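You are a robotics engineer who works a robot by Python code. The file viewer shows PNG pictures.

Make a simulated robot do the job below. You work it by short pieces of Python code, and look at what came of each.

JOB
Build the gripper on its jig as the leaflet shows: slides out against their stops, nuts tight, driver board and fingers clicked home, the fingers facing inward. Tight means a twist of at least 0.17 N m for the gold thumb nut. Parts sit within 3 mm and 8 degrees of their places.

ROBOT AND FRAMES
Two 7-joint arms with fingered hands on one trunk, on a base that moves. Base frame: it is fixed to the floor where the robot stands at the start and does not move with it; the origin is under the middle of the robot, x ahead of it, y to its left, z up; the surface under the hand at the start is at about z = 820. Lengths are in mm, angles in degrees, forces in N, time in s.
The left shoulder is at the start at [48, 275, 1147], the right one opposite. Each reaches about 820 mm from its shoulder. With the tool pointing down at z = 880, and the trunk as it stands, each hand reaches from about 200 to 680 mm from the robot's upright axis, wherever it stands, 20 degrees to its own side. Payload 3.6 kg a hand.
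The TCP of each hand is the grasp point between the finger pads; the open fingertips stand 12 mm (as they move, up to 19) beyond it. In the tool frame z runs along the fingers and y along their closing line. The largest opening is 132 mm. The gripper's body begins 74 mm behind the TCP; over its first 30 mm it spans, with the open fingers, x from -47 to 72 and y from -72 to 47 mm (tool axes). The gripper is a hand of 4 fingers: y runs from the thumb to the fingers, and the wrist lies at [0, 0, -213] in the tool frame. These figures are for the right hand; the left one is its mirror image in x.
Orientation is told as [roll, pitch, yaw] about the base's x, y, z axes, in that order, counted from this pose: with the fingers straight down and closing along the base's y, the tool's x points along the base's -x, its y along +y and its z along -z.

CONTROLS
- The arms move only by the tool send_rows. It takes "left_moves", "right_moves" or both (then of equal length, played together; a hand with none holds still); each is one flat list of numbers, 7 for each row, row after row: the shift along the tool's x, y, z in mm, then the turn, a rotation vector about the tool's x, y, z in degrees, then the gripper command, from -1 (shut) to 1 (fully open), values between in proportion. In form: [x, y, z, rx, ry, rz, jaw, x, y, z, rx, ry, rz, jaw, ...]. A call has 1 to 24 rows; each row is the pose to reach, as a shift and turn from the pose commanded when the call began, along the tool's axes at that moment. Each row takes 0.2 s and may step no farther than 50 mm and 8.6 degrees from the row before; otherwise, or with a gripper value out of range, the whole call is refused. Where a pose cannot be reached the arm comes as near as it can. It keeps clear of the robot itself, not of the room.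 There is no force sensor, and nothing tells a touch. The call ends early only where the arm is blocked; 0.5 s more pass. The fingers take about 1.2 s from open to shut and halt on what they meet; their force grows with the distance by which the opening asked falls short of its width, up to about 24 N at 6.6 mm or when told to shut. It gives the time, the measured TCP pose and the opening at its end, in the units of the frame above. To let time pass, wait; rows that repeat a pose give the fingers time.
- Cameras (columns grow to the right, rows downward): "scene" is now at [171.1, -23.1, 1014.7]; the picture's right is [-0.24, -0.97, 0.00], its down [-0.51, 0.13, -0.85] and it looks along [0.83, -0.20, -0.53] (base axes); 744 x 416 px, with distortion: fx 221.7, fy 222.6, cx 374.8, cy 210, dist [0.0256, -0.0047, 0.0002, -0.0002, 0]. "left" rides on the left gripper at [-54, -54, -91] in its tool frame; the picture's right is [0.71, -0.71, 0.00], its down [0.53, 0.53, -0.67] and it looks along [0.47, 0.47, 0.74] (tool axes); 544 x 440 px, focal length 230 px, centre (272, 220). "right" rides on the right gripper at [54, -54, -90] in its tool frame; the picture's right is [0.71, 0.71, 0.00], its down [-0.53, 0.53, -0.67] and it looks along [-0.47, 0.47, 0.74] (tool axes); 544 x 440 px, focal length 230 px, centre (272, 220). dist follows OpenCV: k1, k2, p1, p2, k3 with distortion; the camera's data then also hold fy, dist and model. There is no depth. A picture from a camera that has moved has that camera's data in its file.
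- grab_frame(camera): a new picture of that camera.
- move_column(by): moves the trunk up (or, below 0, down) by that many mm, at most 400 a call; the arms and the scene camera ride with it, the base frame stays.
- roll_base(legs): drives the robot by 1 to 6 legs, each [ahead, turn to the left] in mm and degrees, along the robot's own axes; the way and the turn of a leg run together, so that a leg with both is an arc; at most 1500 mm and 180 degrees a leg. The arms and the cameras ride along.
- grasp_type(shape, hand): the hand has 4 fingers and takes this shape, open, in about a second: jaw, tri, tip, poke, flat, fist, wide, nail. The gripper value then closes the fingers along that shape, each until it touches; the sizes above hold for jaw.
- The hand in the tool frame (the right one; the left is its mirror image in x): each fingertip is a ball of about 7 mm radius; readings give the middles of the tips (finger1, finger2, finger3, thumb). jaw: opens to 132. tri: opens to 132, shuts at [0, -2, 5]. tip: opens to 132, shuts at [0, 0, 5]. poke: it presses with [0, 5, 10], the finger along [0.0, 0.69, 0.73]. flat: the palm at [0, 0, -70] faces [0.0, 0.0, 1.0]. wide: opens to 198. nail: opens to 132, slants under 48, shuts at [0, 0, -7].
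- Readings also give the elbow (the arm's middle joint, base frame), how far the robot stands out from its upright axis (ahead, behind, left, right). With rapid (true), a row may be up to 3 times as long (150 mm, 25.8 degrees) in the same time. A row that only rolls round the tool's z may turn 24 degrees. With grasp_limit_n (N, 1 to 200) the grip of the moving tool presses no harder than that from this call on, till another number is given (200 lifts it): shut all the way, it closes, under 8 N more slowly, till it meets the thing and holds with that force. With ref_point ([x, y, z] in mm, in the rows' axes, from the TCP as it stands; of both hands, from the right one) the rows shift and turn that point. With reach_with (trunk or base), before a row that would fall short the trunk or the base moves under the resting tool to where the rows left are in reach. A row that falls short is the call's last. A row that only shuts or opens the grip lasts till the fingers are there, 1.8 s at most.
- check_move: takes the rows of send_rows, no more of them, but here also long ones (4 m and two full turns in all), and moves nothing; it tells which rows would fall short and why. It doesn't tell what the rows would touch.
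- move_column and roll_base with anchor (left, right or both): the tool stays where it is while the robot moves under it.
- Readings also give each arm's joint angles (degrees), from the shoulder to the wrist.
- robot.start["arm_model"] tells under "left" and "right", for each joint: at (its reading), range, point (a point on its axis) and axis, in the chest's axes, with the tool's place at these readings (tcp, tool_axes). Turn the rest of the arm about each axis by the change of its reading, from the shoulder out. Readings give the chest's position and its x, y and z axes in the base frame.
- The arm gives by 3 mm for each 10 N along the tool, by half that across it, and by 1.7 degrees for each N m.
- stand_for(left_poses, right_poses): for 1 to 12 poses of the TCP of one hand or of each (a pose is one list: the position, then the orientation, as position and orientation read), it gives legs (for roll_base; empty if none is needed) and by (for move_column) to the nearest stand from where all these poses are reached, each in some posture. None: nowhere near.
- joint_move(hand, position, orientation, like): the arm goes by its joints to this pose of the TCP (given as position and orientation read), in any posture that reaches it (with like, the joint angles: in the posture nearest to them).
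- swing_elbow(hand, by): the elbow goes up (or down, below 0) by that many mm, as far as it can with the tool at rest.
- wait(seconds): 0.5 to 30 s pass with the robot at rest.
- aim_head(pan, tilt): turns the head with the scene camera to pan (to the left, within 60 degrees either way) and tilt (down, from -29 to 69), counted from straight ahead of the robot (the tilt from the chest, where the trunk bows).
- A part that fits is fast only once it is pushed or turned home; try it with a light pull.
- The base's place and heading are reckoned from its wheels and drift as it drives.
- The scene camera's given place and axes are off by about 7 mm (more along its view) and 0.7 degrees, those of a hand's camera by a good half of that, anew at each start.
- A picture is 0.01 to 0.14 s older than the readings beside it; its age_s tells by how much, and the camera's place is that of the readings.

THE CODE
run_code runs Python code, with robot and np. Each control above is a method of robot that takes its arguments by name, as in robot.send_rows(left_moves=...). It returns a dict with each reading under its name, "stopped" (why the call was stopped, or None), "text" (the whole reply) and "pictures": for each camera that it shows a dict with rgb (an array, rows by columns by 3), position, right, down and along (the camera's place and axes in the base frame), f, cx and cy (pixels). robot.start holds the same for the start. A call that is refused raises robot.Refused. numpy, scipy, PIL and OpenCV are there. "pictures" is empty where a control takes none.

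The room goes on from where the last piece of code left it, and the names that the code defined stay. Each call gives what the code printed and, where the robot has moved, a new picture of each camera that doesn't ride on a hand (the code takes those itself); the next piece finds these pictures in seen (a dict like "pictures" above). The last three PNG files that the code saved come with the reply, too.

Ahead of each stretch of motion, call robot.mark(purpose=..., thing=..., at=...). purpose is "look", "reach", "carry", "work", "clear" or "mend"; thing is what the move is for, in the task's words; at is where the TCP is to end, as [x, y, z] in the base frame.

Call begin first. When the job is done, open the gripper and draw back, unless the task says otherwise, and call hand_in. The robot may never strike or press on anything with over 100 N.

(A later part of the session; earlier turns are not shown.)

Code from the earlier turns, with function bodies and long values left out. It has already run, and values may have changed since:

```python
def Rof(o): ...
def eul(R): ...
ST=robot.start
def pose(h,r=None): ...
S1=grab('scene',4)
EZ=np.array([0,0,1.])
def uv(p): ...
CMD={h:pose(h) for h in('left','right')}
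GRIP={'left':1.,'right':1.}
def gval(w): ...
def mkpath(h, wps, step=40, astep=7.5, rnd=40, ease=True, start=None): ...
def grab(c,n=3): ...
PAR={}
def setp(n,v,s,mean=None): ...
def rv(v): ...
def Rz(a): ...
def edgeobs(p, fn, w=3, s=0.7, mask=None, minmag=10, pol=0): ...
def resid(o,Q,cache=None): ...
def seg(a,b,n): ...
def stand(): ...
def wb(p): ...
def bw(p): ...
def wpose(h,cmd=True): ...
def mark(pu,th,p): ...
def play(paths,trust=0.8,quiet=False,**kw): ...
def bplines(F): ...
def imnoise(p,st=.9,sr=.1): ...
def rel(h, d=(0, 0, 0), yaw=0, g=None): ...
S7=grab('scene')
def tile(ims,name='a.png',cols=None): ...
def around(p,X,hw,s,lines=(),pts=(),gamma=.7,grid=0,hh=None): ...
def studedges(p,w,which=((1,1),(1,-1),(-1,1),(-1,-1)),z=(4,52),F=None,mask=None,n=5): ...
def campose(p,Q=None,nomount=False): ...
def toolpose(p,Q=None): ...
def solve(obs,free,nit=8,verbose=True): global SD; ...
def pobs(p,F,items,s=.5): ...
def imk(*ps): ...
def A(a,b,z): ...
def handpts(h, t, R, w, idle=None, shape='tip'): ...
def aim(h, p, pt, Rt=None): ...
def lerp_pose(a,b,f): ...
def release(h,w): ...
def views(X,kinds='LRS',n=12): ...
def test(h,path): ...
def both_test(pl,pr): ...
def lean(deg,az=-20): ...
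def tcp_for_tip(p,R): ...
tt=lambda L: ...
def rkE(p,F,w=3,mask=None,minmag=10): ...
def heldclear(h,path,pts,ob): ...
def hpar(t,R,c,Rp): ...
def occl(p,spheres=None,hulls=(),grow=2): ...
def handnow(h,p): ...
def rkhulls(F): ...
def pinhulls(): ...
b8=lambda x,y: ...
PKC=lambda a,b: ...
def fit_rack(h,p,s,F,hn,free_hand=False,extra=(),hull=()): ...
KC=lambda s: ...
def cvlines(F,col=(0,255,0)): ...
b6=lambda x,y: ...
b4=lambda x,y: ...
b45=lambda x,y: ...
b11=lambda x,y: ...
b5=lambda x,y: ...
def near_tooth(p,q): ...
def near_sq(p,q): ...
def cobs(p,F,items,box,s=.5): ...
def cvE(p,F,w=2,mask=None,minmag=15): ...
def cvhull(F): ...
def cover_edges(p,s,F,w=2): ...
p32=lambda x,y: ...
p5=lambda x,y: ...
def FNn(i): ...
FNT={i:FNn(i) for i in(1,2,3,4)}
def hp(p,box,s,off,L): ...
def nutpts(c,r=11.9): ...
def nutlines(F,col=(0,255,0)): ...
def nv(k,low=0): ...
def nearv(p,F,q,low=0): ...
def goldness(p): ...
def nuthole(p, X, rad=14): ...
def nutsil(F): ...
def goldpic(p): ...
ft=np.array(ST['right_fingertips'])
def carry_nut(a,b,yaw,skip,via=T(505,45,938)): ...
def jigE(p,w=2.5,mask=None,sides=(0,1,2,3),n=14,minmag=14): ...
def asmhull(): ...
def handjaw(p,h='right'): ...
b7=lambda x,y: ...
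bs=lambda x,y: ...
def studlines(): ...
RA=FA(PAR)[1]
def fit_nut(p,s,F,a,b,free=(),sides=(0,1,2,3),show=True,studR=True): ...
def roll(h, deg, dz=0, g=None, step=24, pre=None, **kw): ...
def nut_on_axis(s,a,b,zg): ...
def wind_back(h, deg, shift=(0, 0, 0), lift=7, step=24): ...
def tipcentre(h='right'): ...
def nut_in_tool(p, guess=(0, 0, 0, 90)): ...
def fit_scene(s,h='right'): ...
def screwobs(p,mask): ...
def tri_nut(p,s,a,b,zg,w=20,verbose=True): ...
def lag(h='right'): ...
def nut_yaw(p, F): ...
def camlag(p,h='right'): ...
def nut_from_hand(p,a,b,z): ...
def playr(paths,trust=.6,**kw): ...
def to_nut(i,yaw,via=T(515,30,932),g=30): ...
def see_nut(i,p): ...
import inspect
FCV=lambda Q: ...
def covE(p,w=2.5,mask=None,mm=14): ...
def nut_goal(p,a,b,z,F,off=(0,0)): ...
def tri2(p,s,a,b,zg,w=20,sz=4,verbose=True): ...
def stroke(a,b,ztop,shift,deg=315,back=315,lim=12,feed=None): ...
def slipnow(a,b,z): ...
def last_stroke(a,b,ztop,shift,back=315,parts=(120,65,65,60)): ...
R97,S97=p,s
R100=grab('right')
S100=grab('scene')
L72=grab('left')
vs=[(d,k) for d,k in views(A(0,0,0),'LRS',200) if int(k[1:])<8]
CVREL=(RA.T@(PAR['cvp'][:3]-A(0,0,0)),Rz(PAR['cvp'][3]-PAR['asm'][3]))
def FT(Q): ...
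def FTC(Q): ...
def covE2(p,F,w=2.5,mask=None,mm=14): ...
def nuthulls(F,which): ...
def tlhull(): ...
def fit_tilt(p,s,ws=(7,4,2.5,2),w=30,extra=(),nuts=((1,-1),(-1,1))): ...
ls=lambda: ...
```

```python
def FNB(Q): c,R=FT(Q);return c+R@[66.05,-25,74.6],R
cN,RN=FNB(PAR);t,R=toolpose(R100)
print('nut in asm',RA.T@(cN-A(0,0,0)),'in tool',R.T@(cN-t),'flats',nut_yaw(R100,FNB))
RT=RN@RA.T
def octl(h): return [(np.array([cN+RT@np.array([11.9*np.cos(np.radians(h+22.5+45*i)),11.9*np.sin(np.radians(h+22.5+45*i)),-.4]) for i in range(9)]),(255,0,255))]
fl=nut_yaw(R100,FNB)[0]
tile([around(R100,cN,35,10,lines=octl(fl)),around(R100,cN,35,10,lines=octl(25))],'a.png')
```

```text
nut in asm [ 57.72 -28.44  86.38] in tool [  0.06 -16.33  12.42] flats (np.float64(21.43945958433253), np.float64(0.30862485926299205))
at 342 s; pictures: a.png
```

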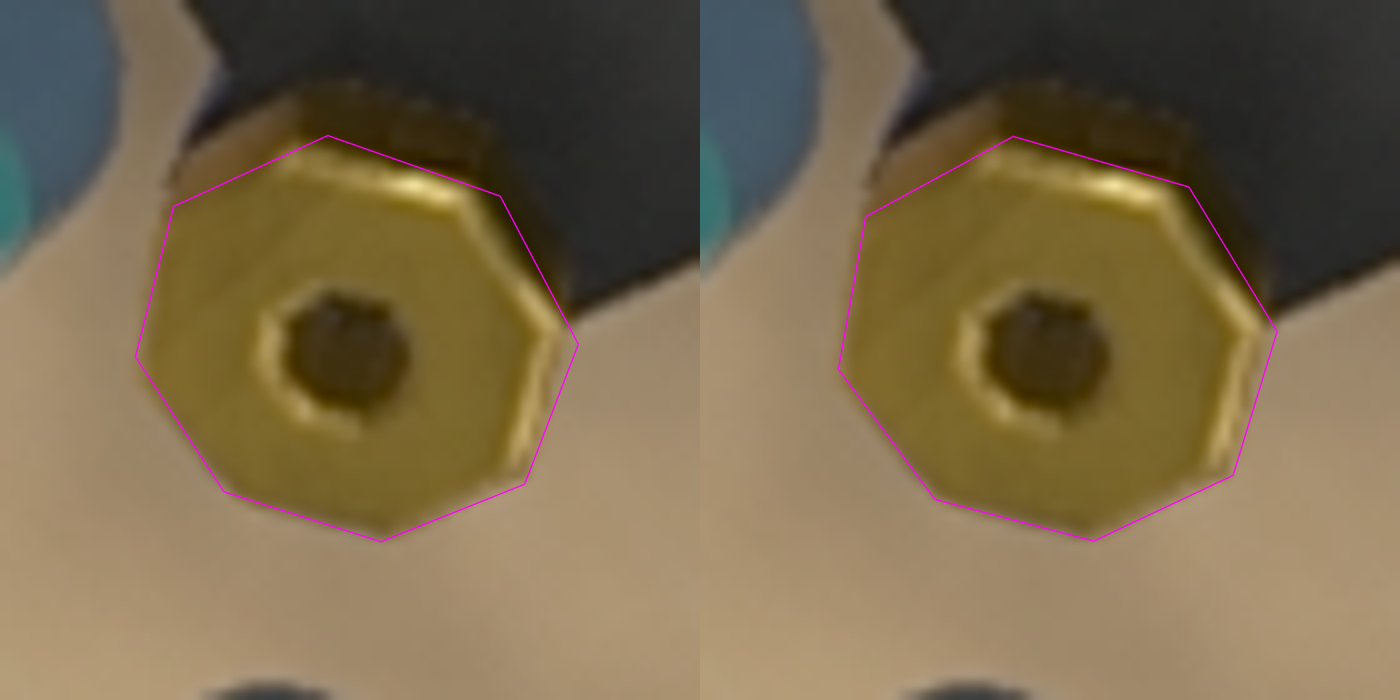

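```python
Rg=RT@Rof([0,0,26]);n_=RT@EZ
mark('mend','gripper on its jig',cN)
g1=aim('right',R100,cN+14*n_,Rg);t0,R0w=wpose('right')
mid=lerp_pose(CMD['right'],g1,.25);mid=(mid[0]+4*EZ,mid[1],gval(36))
m2=lerp_pose(CMD['right'],g1,.75);m2=(m2[0]+4*EZ,m2[1],gval(36))
pr=mkpath('right',[mid,m2,(g1[0],g1[1],gval(30))],step=10,astep=8,rnd=4)
print(len(pr),test('right',pr))
play({'right':pr},trust=0)
R101=grab('right');S101=grab('scene');imnoise(R101);imnoise(S101);print(ST['right_fingertips'])
setp('tl',PAR['tl'],[.5,.6,.5,.25,.3,.25])
E=fit_tilt(R101,S101,ws=(4,2.5,2))
cN,RN=FNB(PAR);t,R=toolpose(R101);print('nut in tool',R.T@(cN-t),'flats',nut_yaw(R101,FNB),eul(RT.T@R))
tile([around(R101,A(50,-10,60),130,3.2,lines=ls()),around(S101,A(0,0,35),130,3.2,lines=ls())],'a.png')
```

```text
5 every row is in reach
right t 344.0 uvz [579.2 239.3 938.9] eul [ 2.9 -4.2 23.5] err(uvz) cam [-0.5 -0.4 -0.5] read [0.3 0.3 0. ] [ 0.2 -0.1 -0.1] w 28.9 q [ 82  18 -63  99 -99  96 135]
[[12.5, 0.1, 0.5], [-0.1, 12.0, 0.9], [-12.8, 0.0, 0.8], [-0.3, -16.4, 1.8]]
tl [-1.17 -2.08  6.36 -2.26 -0.8  -4.62] [0.25 0.34 0.32 0.15 0.2  0.16] [[1.0, 1.2, 0.8], [0.3, -0.7, 0.6]] [[1.3, 0.1], [-0.1, -0.4]]
left hole bottom [57.94, 0, -8.7] [-0.7 -4.5 11.1]
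right hole bottom [-44.03, 0, -8.7] [-0.3 -0.5  2.8]
corners [76, 34, -8.7] [ 0.6 -5.2 12.2]
 [76, -34, -8.7] [-2.1 -5.1 12.9]
 [-76, 34, -8.7] [ 1.2  0.7 -0.1]
 [-76, -34, -8.7] [-1.5  0.8  0.6]
nut in tool [-0.13 -1.12 14.34] flats (np.float64(11.948047403720434), np.float64(0.16945970514011735)) [ 0.15 -0.49 25.82]
at 344 s; pictures: scene, a.png
```

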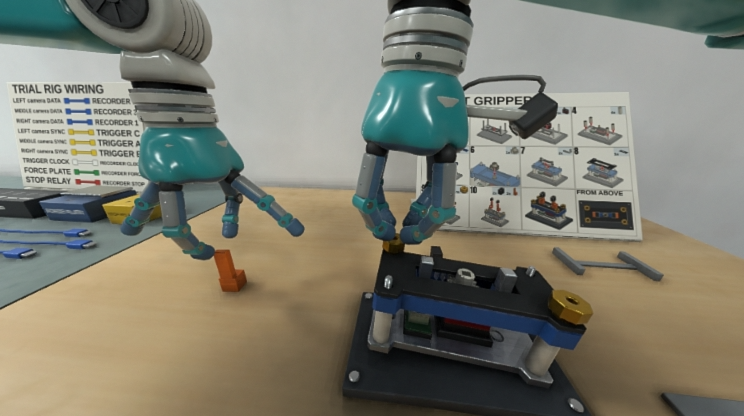

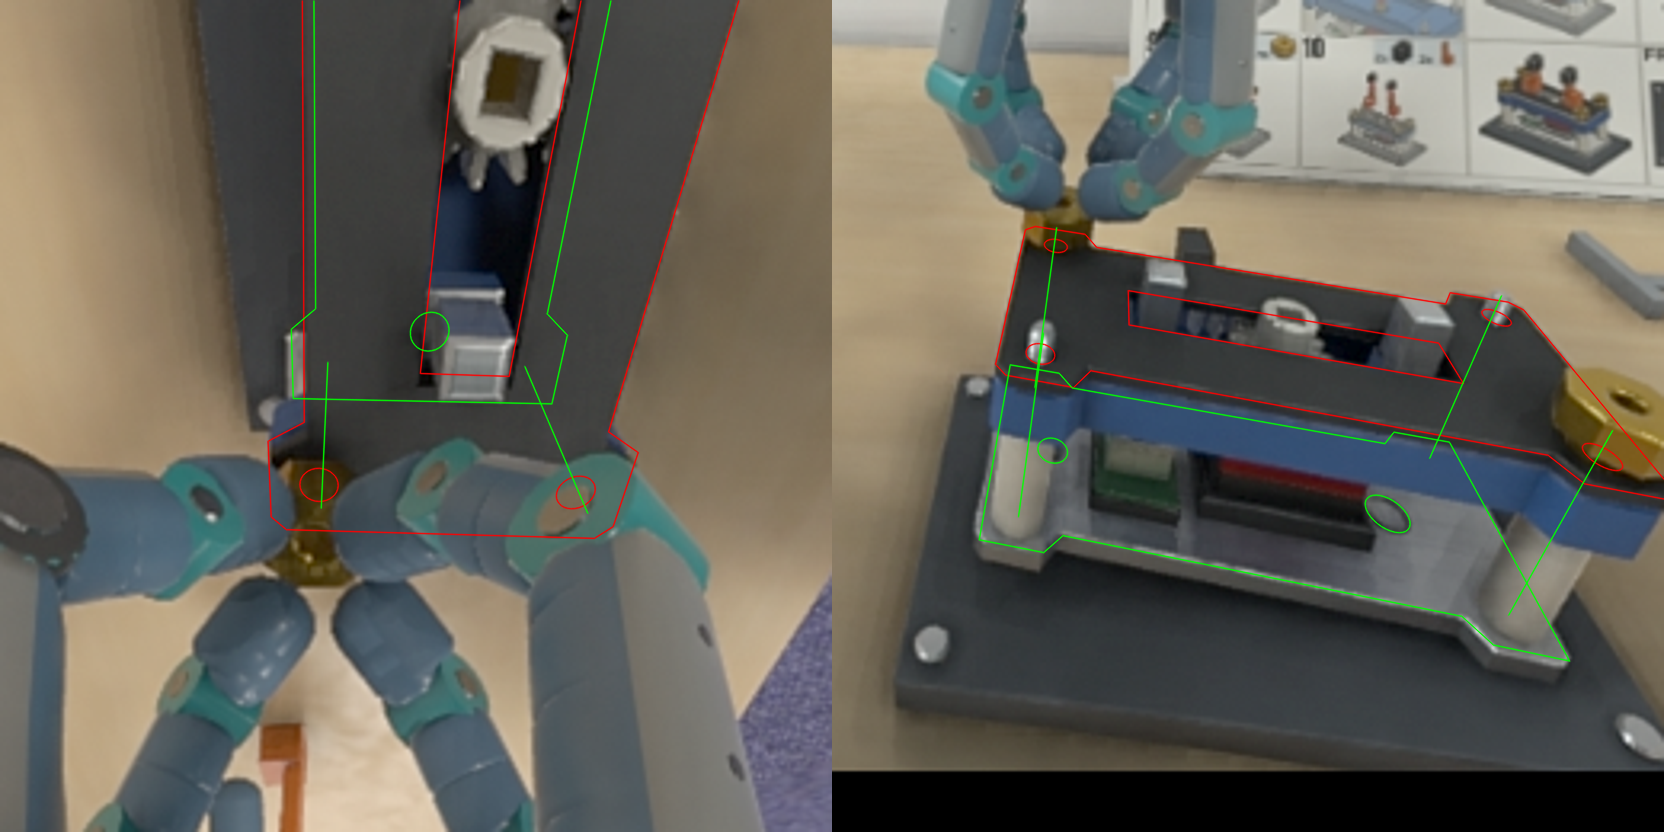

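```python
play({'right':[rel('right',2*n_,g=gval(40))]},trust=0,grasp_limit_n=12)
print(ST['right_fingertips'])
R102=grab('right');S102=grab('scene');imnoise(R102);imnoise(S102)
E=fit_tilt(R102,S102,ws=(4,2.5,2),w=40)
cN,RN=FNB(PAR);t,R=toolpose(R102);print('nut in tool',R.T@(cN-t),'flats',nut_yaw(R102,FNB),eul(RT.T@R))
tile([around(R102,A(50,-10,60),130,3.2,lines=ls()),around(S102,A(0,0,35),130,3.2,lines=ls())],'a.png')
```

```text
right t 344.7 uvz [579.7 239.6 940.8] eul [ 2.9 -4.1 23.3] err(uvz) cam [ 0.   0.1 -0.7] read [0.3 0.1 0.3] [ 0.1 -0.1 -0.3] w 38.4 q [ 82  18 -63  98 -99  96 135]
[[25.7, -0.3, 4.9], [0.4, 25.9, 6.5], [-25.3, 0.5, 5.6], [0.0, -26.7, 4.9]]
tl [-1.07 -2.12  6.43 -2.26 -0.82 -4.64] [0.25 0.34 0.34 0.15 0.2  0.16] [[-0.0, 0.6, 0.1], [0.2, -0.7, 0.7]] [[0.8, 0.0], [-0.1, -0.4]]
left hole bottom [57.94, 0, -8.7] [-0.6 -4.5 11.2]
right hole bottom [-44.03, 0, -8.7] [-0.2 -0.5  2.9]
corners [76, 34, -8.7] [ 0.7 -5.2 12.3]
 [76, -34, -8.7] [-2.  -5.2 13. ]
 [-76, 34, -8.7] [ 1.3  0.7 -0.1]
 [-76, -34, -8.7] [-1.4  0.7  0.7]
nut in tool [-0.71 -0.94 15.42] flats (np.float64(22.148532738539817), np.float64(0.3118287747470939)) [ 0.08 -0.37 25.65]
at 345 s; pictures: scene, a.png
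```

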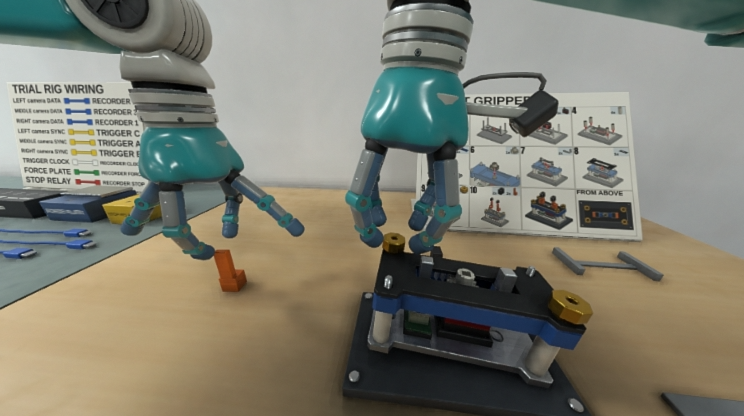

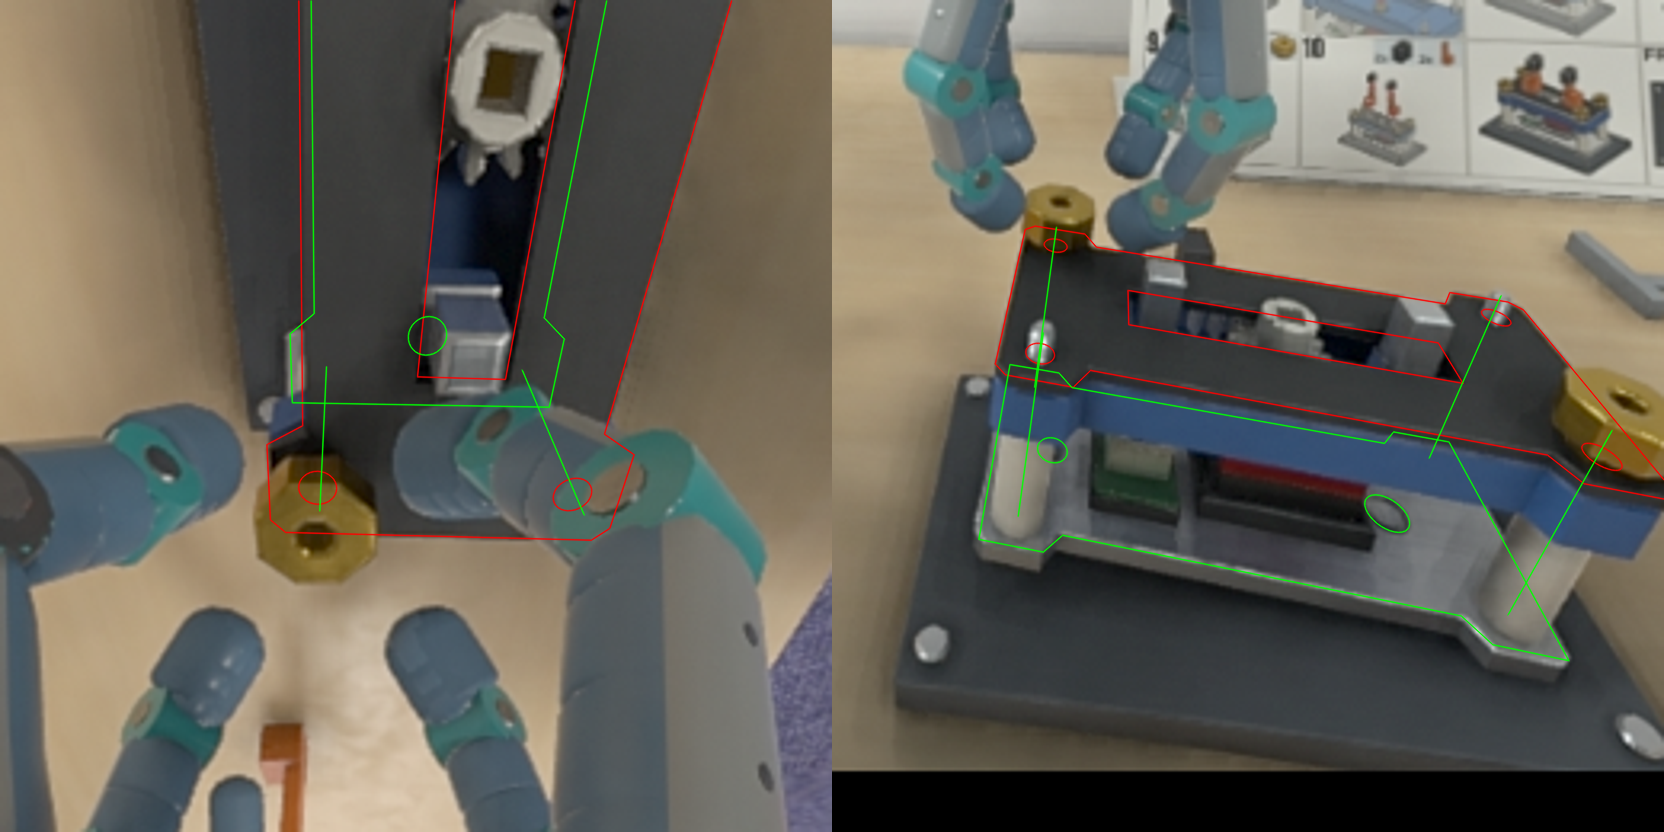

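```python
RT=RN@RA.T;n_=RT@EZ;Rg=RT@Rof([0,0,25.5])
gl=aim('right',R102,cN-.8*n_,Rg)
play({'right':[(gl[0]+stand()[0].T@(15*n_),gl[1],gval(31)),(gl[0]+stand()[0].T@(11*n_),gl[1],gval(31))]},trust=0)
ft=np.array(ST['right_fingertips']);print(ft);assert np.abs(np.hypot(ft[:,0],ft[:,1])-22).max()<2.5
play({'right':[(gl[0]+stand()[0].T@(4*n_),gl[1],gval(31)),(gl[0],gl[1],gval(31))]},trust=0);print(ST['right_fingertips'])
R103=grab('right');S103=grab('scene');imnoise(R103);imnoise(S103)
E=fit_tilt(R103,S103,ws=(4,2.5,2),w=30)
cN,RN=FNB(PAR);t,R=toolpose(R103);print('nut in tool',R.T@(cN-t),'flats',nut_yaw(R103,FNB),eul(RT.T@R))
tile([around(R103,A(50,-10,60),130,3.2,lines=ls()),around(S103,A(0,0,35),130,3.2,lines=ls())],'a.png')
```

```text
right t 345.5 uvz [580.9 240.1 937.8] eul [ 2.8 -3.3 23.4] err(uvz) cam [-0.1  0.3  1.6] read [0.1 0.1 0.8] [-0.1  0.4 -0.1] w 31.3 q [ 82  18 -63  97 -99  96 135]
[[ 15.9   0.1   1.8]
 [  0.   16.2   3. ]
 [-15.7   0.3   2.8]
 [  0.3 -18.4   3.3]]
Traceback (most recent call last):
  File "code223", line 4, in <module>
    ft=np.array(ST['right_fingertips']);print(ft);assert np.abs(np.hypot(ft[:,0],ft[:,1])-22).max()<2.5
                                                         ^^^^^^^^^^^^^^^^^^^^^^^^^^^^^^^^^^^^^^^^^^^^^^
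AssertionError
at 345 s; pictures: scene
```

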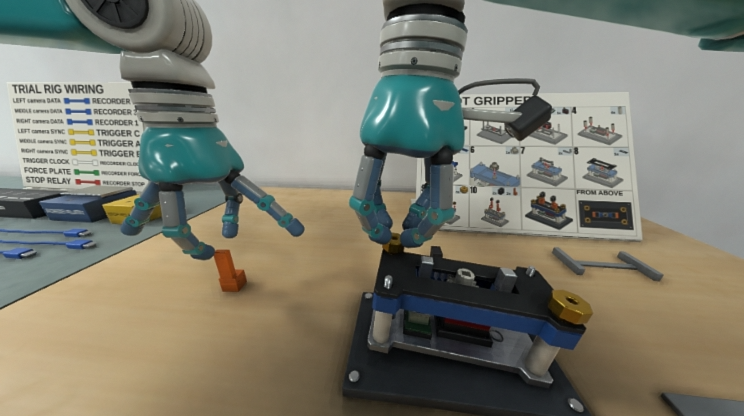

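```python
Rg=RT@Rof([0,0,70.5]);gl=aim('right',R102,cN-.8*n_,Rg) if False else (gl[0],gl[1]@rv([0,0,-45]))
up=lambda h:gl[0]+stand()[0].T@(h*n_)
release('right',37);ft=np.array(ST['right_fingertips']);print(ft);assert np.abs(np.hypot(ft[:,0],ft[:,1])-25).max()<2.5
R0_=CMD['right'][1]
pr=[(up(14),R0_@rv([0,0,-7]),gval(37)),(up(15),R0_@rv([0,0,-23]),gval(37)),(up(13),R0_@rv([0,0,-39]),gval(37)),(up(8),gl[1],gval(37)),(up(3),gl[1],gval(37)),(up(0),gl[1],gval(37))]
playr({'right':pr},rapid=True);print(ST['right_fingertips'])
R103=grab('right');S103=grab('scene');imnoise(R103);imnoise(S103)
E=fit_tilt(R103,S103,ws=(4,2.5,2),w=37)
cN,RN=FNB(PAR);t,R=toolpose(R103);print('nut in tool',R.T@(cN-t),'flats',nut_yaw(R103,FNB),eul(RT.T@R))
tile([around(R103,A(50,-10,60),130,3.2,lines=ls()),around(S103,A(0,0,35),130,3.2,lines=ls())],'a.png')
```

```text
opened to 35.8 t 346.0
[[ 25.1  -0.7   4.8]
 [  0.   24.8   4.5]
 [-25.2  -0.1   4.4]
 [  0.6 -25.    5.5]]
right t 347.7 uvz [581.1 239.6 925.7] eul [-0.5 -4.5 68.6] err cam [-0.  -1.1  0.4] read [ 0.2 -0.1 -0.6] w 36.2 q [ 82  18 -66  98 -98  93  90]
[[25.1, -0.7, 4.8], [0.0, 24.8, 4.5], [-25.2, -0.1, 4.4], [0.6, -25.0, 5.5]]
tl [-1.07 -2.24  6.4  -2.25 -0.81 -4.61] [0.24 0.35 0.32 0.14 0.18 0.14] [[-0.1, 1.2, -0.1], [0.4, -0.7, 0.7]] [[-0.0, -0.0], [-0.1, -0.4]]
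left hole bottom [57.94, 0, -8.7] [-0.6 -4.6 11.1]
right hole bottom [-44.03, 0, -8.7] [-0.2 -0.7  2.9]
corners [76, 34, -8.7] [ 0.7 -5.3 12.2]
 [76, -34, -8.7] [-2.  -5.3 12.9]
 [-76, 34, -8.7] [ 1.3  0.5 -0.1]
 [-76, -34, -8.7] [-1.4  0.6  0.6]
nut in tool [-0.64 -0.45  0.17] flats (np.float64(26.711808244782098), np.float64(0.21166681376292115)) [ 0.2   0.08 70.79]
at 348 s; pictures: scene, a.png
```

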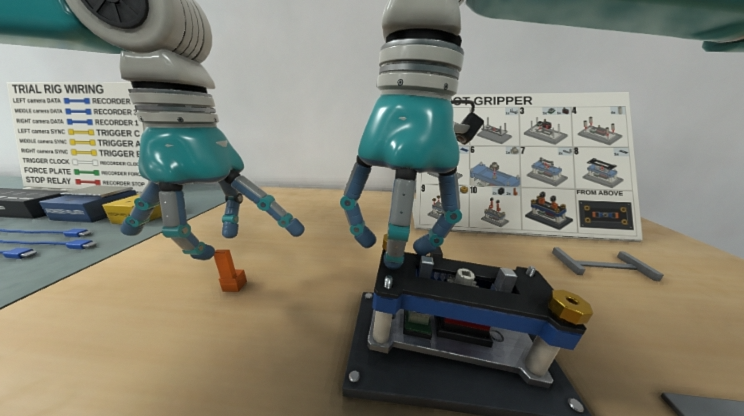

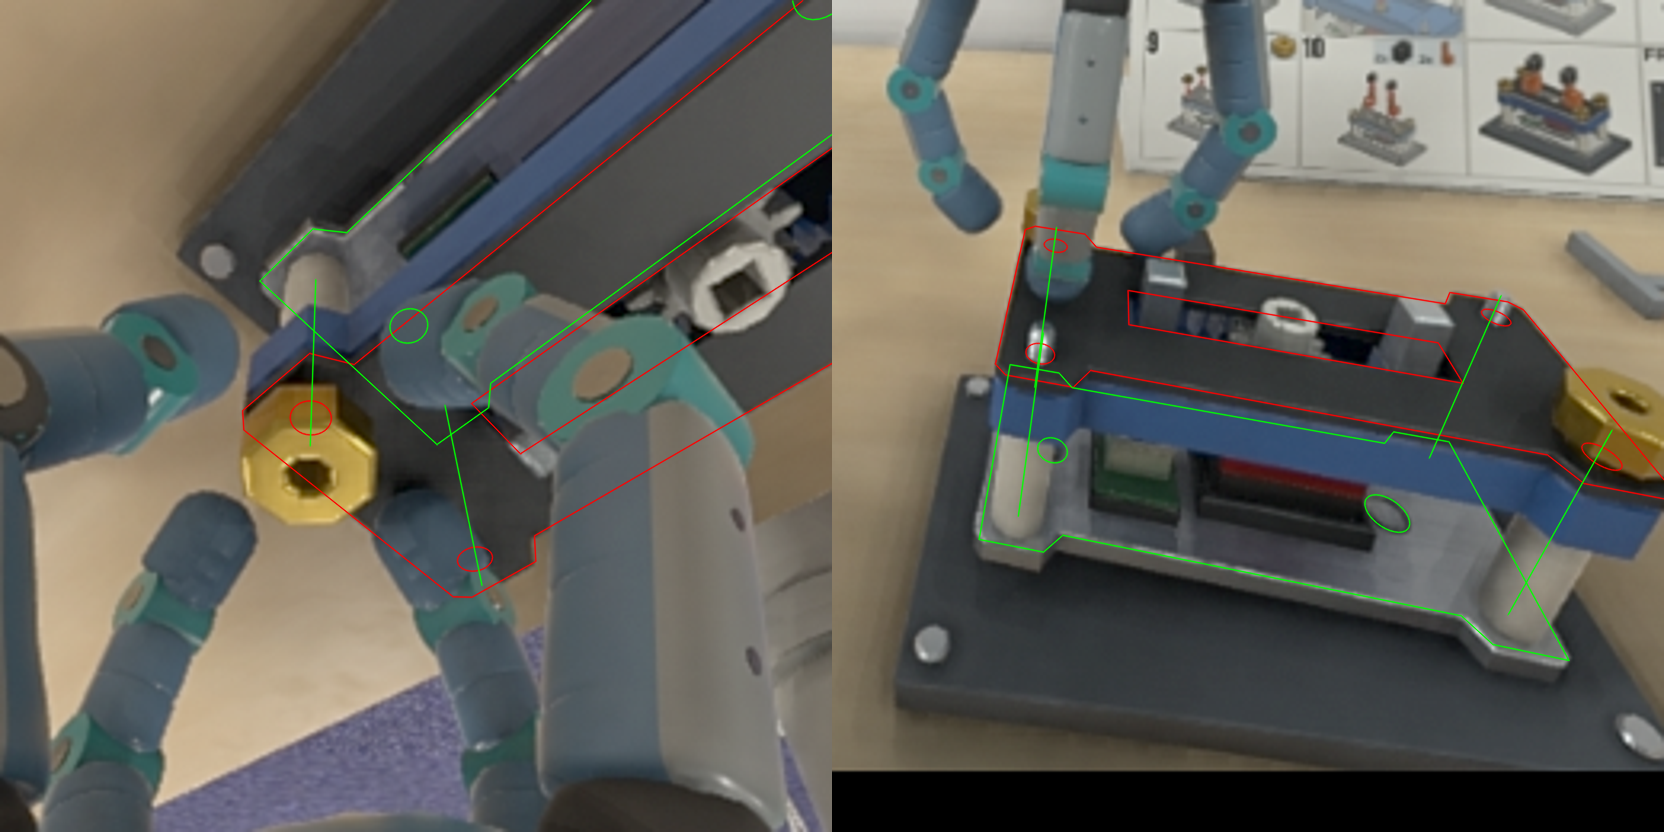

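```python
dd=toolpose(R103)[1]@np.array([-.4,-.3,.9])
play({'right':[rel('right',dd),rel('right',dd,g=-1)]},trust=0,grasp_limit_n=12);print(ST['right_fingertips'])
R104=grab('right');S104=grab('scene');imnoise(R104);imnoise(S104)
setp('tl',PAR['tl'],[1,1,1,.5,.6,.5])
E=fit_tilt(R104,S104,ws=(4,2.5,2),w=20)
cN,RN=FNB(PAR);t,R=toolpose(R104);print('nut in tool',R.T@(cN-t))
TL0=PAR['tl'].copy()
def tl_for(tb,ta=0,hole=(0,0),yaw=0):
    # right edge on the jig, left hole's bottom at the given offset
    R=rv([ta,tb,0])@Rz(yaw);x=np.array([57.94,0,-8.7]);d=x-R@x+[*hole,0];d[2]=max(-8.7-(R@np.array([-76,s*34,-8.7]))[2] for s in(1,-1));return np.r_[d,yaw,ta,tb]
def cmd_for_tl(tl,tl0,base):
    c0,R0=FT({'tl':tl0});c1,R1=FT({'tl':tl});p,R=base;pw,Rw=bw(p),stand()[0]@R;D=R1@R0.T
    return wb(c1+D@(pw-c0)),stand()[0].T@D@Rw,GRIP['right']
BASE=CMD['right']
t1=tl_for(TL0[5],TL0[4]*.5,(0,.2));print(TL0,t1)
print(uv(cmd_for_tl(t1,TL0,BASE)[0]-BASE[0]),uv(cmd_for_tl(np.zeros(6),TL0,BASE)[0]-BASE[0]))
tile([around(R104,A(50,-10,60),130,3.2,lines=ls()),around(S104,A(0,0,35),130,3.2,lines=ls())],'a.png')
```

```text
right t 349.1 uvz [581.5 241.3 924.2] eul [-0.5 -4.6 68.6] err(uvz) cam [ 0.1  0.2 -0.2] read [ 1.6 -1.   0.9] [0.2 0.1 0. ] w 15.6 q [ 82  18 -66  97 -98  93  90]
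[[14.9, 0.0, 4.9], [0.1, 14.9, 4.5], [-16.8, 0.6, 5.0], [0.0, -14.0, 6.2]]
tl [-0.91 -2.3   6.62 -1.93 -0.94 -4.83] [0.26 0.43 0.38 0.13 0.22 0.16] [[-1.3, 1.6, -1.1], [0.3, -0.8, 0.8]] [[-0.2, -0.3], [0.0, -0.3]]
left hole bottom [57.94, 0, -8.7] [-0.4 -4.4 11.6]
right hole bottom [-44.03, 0, -8.7] [ 0.  -1.   2.9]
corners [76, 34, -8.7] [ 0.7 -5.  12.6]
 [76, -34, -8.7] [-1.7 -4.9 13.6]
 [-76, 34, -8.7] [ 1.3  0.  -0.2]
 [-76, -34, -8.7] [-1.   0.1  0.7]
nut in tool [ 0.77 -0.82 -2.93]
[-0.91 -2.3   6.62 -1.93 -0.94 -4.83] [-0.53  0.25  6.65  0.   -0.47 -4.83]
[-4.12  1.3  -0.14] [ -3.23   8.22 -12.27]
at 349 s; pictures: scene, a.png
```

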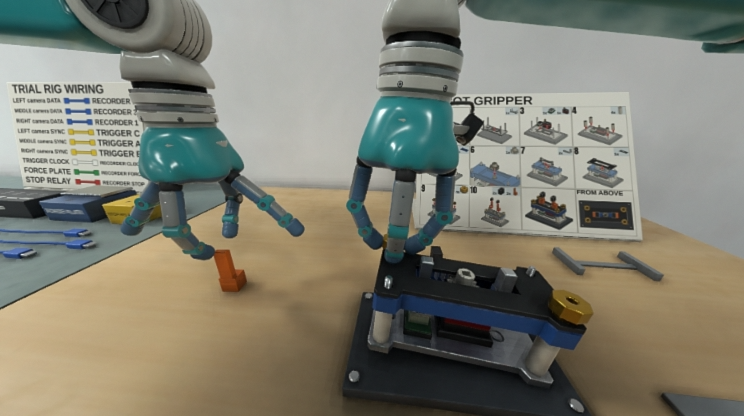

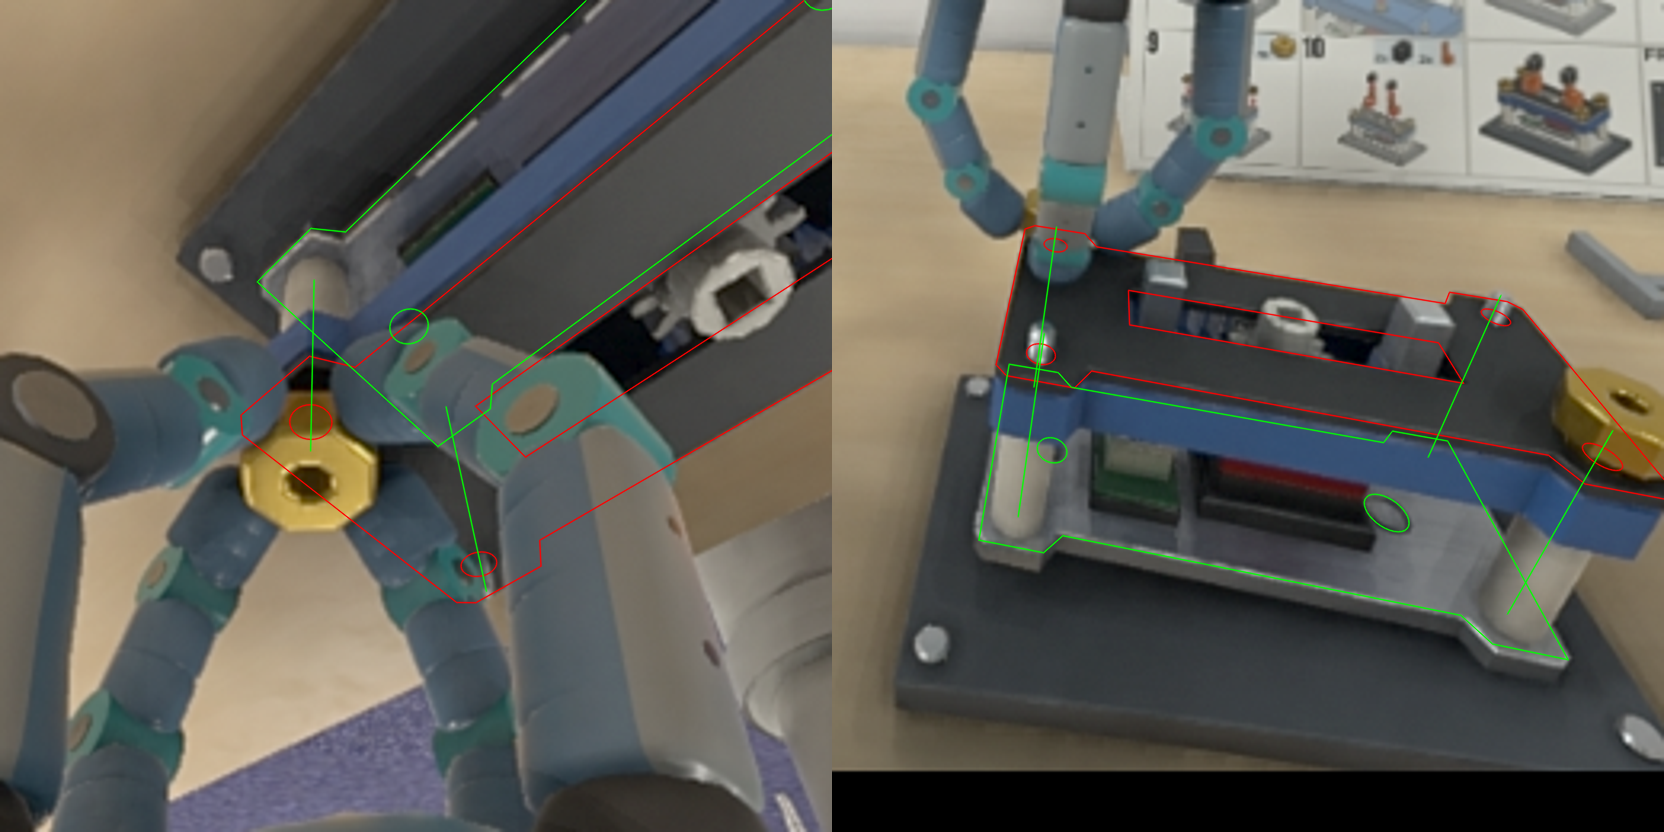

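```python
TL0=np.array([-1.05,-2.2,6.42,-2.22,-.82,-4.63]);t1=tl_for(-4.63,-.5,(0,.2))
c1=cmd_for_tl(t1,TL0,BASE);ch=cmd_for_tl((t1+TL0)/2,TL0,BASE)
play({'right':[(ch[0]+.8*EZ,ch[1],-1),(c1[0]+.6*EZ,c1[1],-1)]},trust=0);print(ST['right_fingertips'])
R105=grab('right');S105=grab('scene');imnoise(R105);imnoise(S105)
setp('tl',t1,[1.5,2,1.5,1,1,1])
E=fit_tilt(R105,S105,ws=(5,3,2),w=20)
tile([around(R105,A(50,-10,60),130,3.2,lines=ls()),around(S105,A(0,0,35),130,3.2,lines=ls())],'a.png')
```

```text
right t 349.9 uvz [577.5 242.8 924.9] eul [-0.3 -4.6 71. ] err(uvz) cam [ 0.6  0.1 -0. ] read [ 1.1 -0.4  0.1] [0.2 0.2 0.2] w 15.2 q [ 83  18 -66  98 -98  93  88]
[[12.7, -0.1, 4.0], [0.1, 15.1, 3.9], [-14.9, 0.1, 5.2], [0.5, -13.3, 5.0]]
tl [-0.75 -0.23  6.13 -0.46 -1.34 -4.23] [0.27 0.46 0.36 0.15 0.25 0.17] [[0.2, -1.4, 1.1], [0.1, -0.4, 0.5]] [[0.1, 0.1], [-0.3, -0.1]]
left hole bottom [57.94, 0, -8.7] [-0.3 -0.9 10.4]
right hole bottom [-44.03, 0, -8.7] [ 0.  -0.1  2.9]
corners [76, 34, -8.7] [-0. -1. 11.]
 [76, -34, -8.7] [-0.6 -1.  12.6]
 [-76, 34, -8.7] [ 0.4  0.1 -0.2]
 [-76, -34, -8.7] [-0.2  0.1  1.3]
at 350 s; pictures: scene, a.png
```

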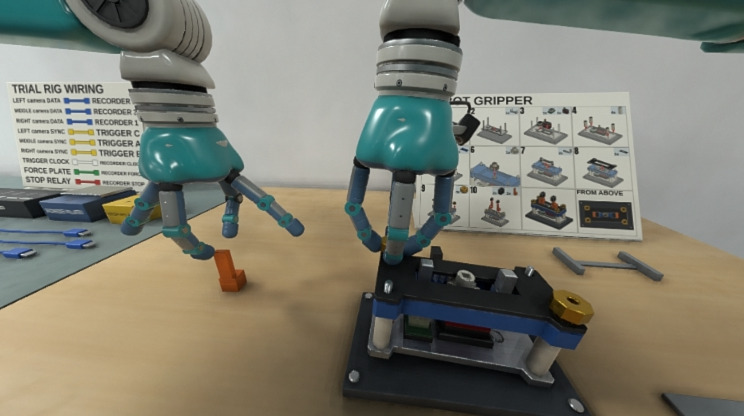

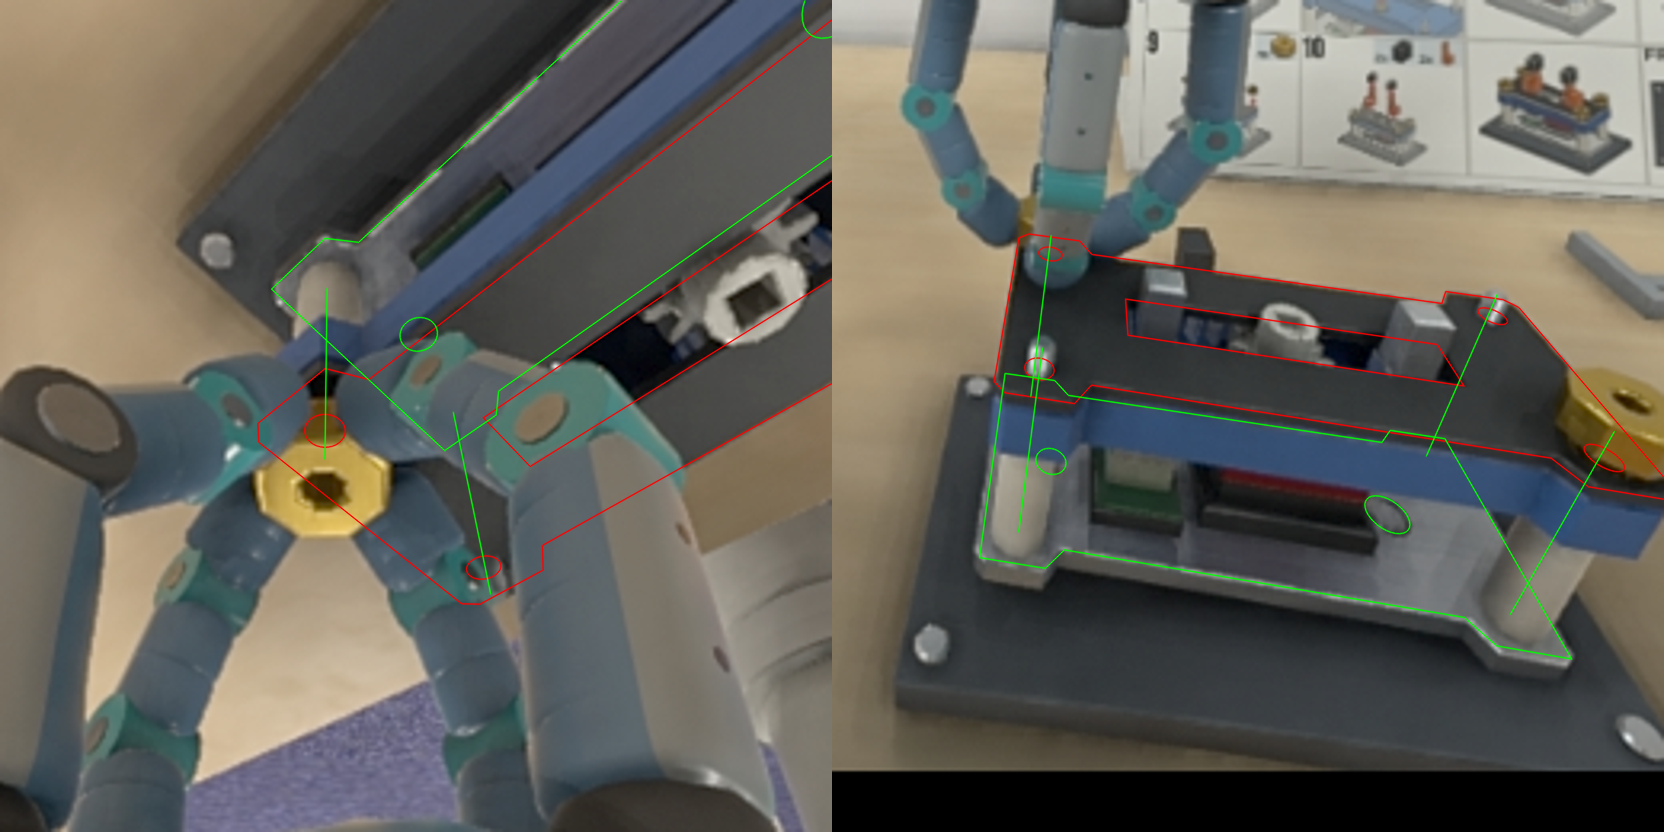

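```python
off=stand()[0].T@(RA@[0,.5,0])
def row(tb,dz=0): c=cmd_for_tl(tl_for(tb,-.5*tb/-4.63,(0,.2*tb/-4.63)),TL0,BASE);return (c[0]+off+dz*EZ,c[1],-1)
play({'right':[row(-4.2),row(-3.6),row(-3.0)]},trust=0);print(ST['right_fingertips'])
R106=grab('right');S106=grab('scene');imnoise(R106);imnoise(S106)
setp('tl',tl_for(-3.2),[1.5,2,2,1,1,1.5])
E=fit_tilt(R106,S106,ws=(5,3,2),w=20)
tile([around(R106,A(50,-10,60),130,3.2,lines=ls()),around(S106,A(0,0,35),130,3.2,lines=ls())],'a.png')
```

```text
right t 350.9 uvz [576.1 245.9 920.4] eul [-0.4 -2.9 70.7] err(uvz) cam [-0.6  0.8  0.1] read [ 1.   1.2 -0.3] [-0.  -0.1 -0. ] w 15.1 q [ 83  17 -67  96 -98  93  88]
[[12.7, -0.1, 4.0], [0.1, 15.1, 3.9], [-14.9, 0.1, 5.2], [0.5, -13.3, 5.0]]
tl [-0.56  0.48  4.07  0.38 -0.81 -2.72] [0.26 0.49 0.4  0.14 0.25 0.17] [[-1.0, 0.7, -1.5], [0.3, -0.9, 0.8]] [[-0.2, -0.1], [-0.0, -0.4]]
left hole bottom [57.94, 0, -8.7] [-0.2  0.8  6.8]
right hole bottom [-44.03, 0, -8.7] [-0.1  0.1  2. ]
corners [76, 34, -8.7] [-0.4  0.9  7.2]
 [76, -34, -8.7] [-0.   0.9  8.2]
 [-76, 34, -8.7] [-0.3 -0.2 -0. ]
 [-76, -34, -8.7] [ 0.1 -0.2  1. ]
at 351 s; pictures: scene, a.png
```

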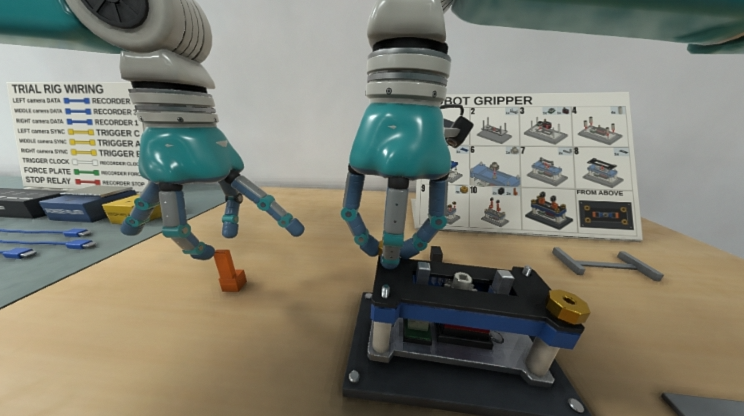

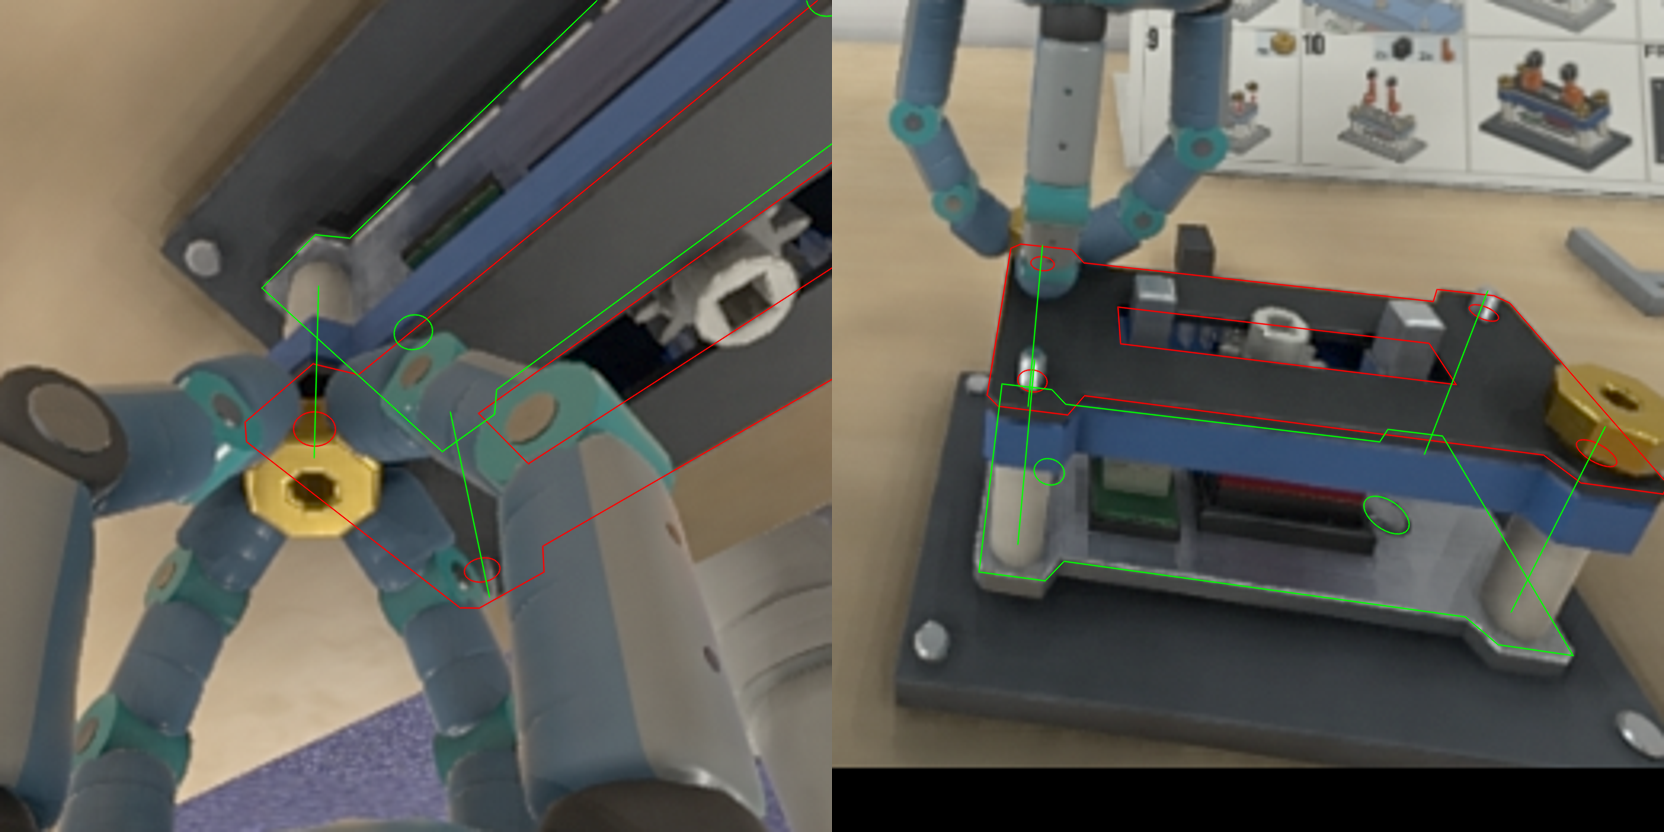

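```python
off=stand()[0].T@(RA@[0,0,0])
play({'right':[row(-2.1),row(-1.1),row(-.4),row(0,-.3)]},trust=0);print(ST['right_fingertips'])
R107=grab('right');S107=grab('scene');imnoise(R107);imnoise(S107)
setp('tl',np.zeros(6),[1.5,2,2,1,1,1.5])
E=fit_tilt(R107,S107,ws=(5,3,2),w=20)
tile([around(R107,A(50,-10,60),130,3.2,lines=ls()),around(S107,A(0,0,35),130,3.2,lines=ls())],'a.png')
```

```text
right t 352.3 uvz [577.5 249.1 912.2] eul [ 0.   0.  70.8] err(uvz) cam [-0.3 -0.3 -0.1] read [ 0.  -0.7  1.7] [ 0.1 -0.1 -0. ] w 15.3 q [ 84  14 -69  93 -98  95  88]
[[12.7, -0.1, 4.0], [0.1, 15.1, 3.9], [-13.8, 0.1, 4.9], [0.5, -13.3, 5.0]]
tl [-0.59  0.04 -0.05  0.42 -0.55 -0.06] [0.26 0.51 0.41 0.14 0.25 0.17] [[-1.5, 1.3, -1.1], [0.5, -1.0, 0.5]] [[-0.3, -0.1], [0.0, -0.3]]
left hole bottom [57.94, 0, -8.7] [-0.6  0.4  0. ]
right hole bottom [-44.03, 0, -8.7] [-0.6 -0.4 -0.1]
corners [76, 34, -8.7] [-0.8  0.5 -0.3]
 [76, -34, -8.7] [-0.3  0.5  0.4]
 [-76, 34, -8.7] [-0.8 -0.6 -0.5]
 [-76, -34, -8.7] [-0.3 -0.6  0.2]
at 352 s; pictures: scene, a.png
```

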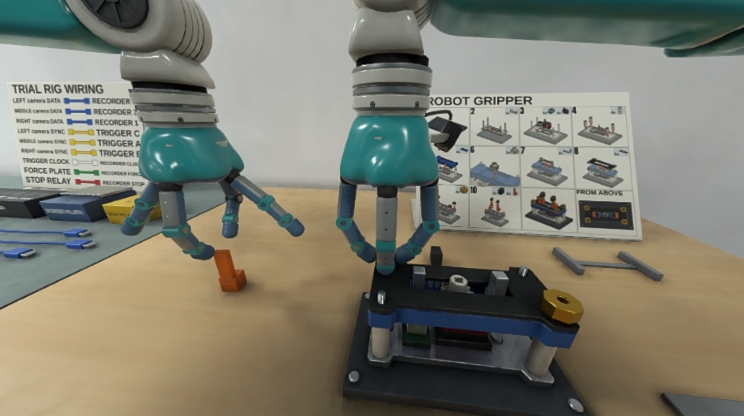

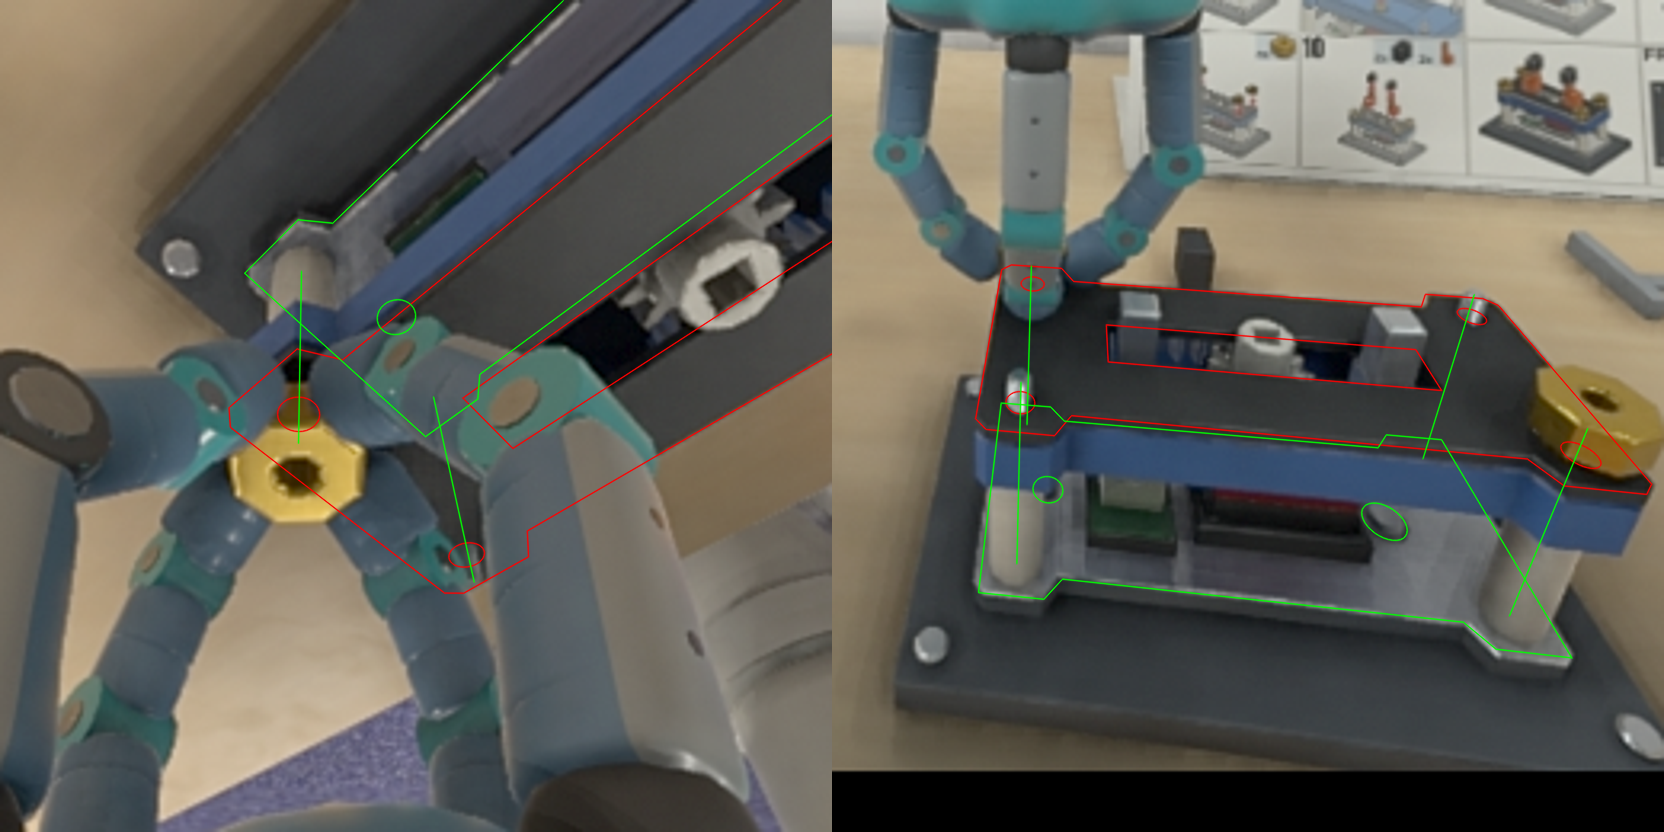

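```python
mark('clear','gold thumb nut',A(66.05,-25,75))
release('right',31);print(ST['right_fingertips'],uv(pose('right')[0]-CMD['right'][0]))
R108=grab('right');S108=grab('scene');imnoise(R108);imnoise(S108)
setp('tl',np.zeros(6),[1,1,1,.6,.6,.6])
E=fit_tilt(R108,S108,ws=(4,2.5,2),w=31);print(nut_yaw(R108,FNB))
tile([around(R108,A(50,-10,60),130,3.2,lines=ls()),around(S108,A(0,0,35),130,3.2)],'a.png')
for i in (3,4): print(i,uv(FNT[i](PAR)[0]),PAR['n%d'%i])
```

```text
opened to 31.1 t 353.5
[[22.0, -0.6, 4.3], [0.3, 21.9, 5.0], [-22.3, -0.2, 5.6], [-0.1, -21.3, 5.1]] [-0.56  0.29  0.95]
tl [-0.37  0.48  0.34  0.56 -0.32 -0.09] [0.26 0.47 0.39 0.14 0.24 0.17] [[-1.6, 1.2, -1.7], [0.5, -0.9, 0.8]] [[-0.1, -0.1], [0.2, -0.6]]
left hole bottom [57.94, 0, -8.7] [-0.4  1.   0.4]
right hole bottom [-44.03, 0, -8.7] [-0.4 -0.   0.3]
corners [76, 34, -8.7] [-0.7  1.2  0.3]
 [76, -34, -8.7] [-0.   1.2  0.6]
 [-76, 34, -8.7] [-0.7 -0.3  0. ]
 [-76, -34, -8.7] [-0.  -0.3  0.4]
(np.float64(30.13654214109688), np.float64(0.03620069532058717))
3 [ 466.99 -102.77  840.31] [ 403.67 -256.29   29.  ]
4 [ 457.81 -141.14  840.31] [ 381.93 -289.21   11.5 ]
at 354 s; pictures: scene, a.png
```

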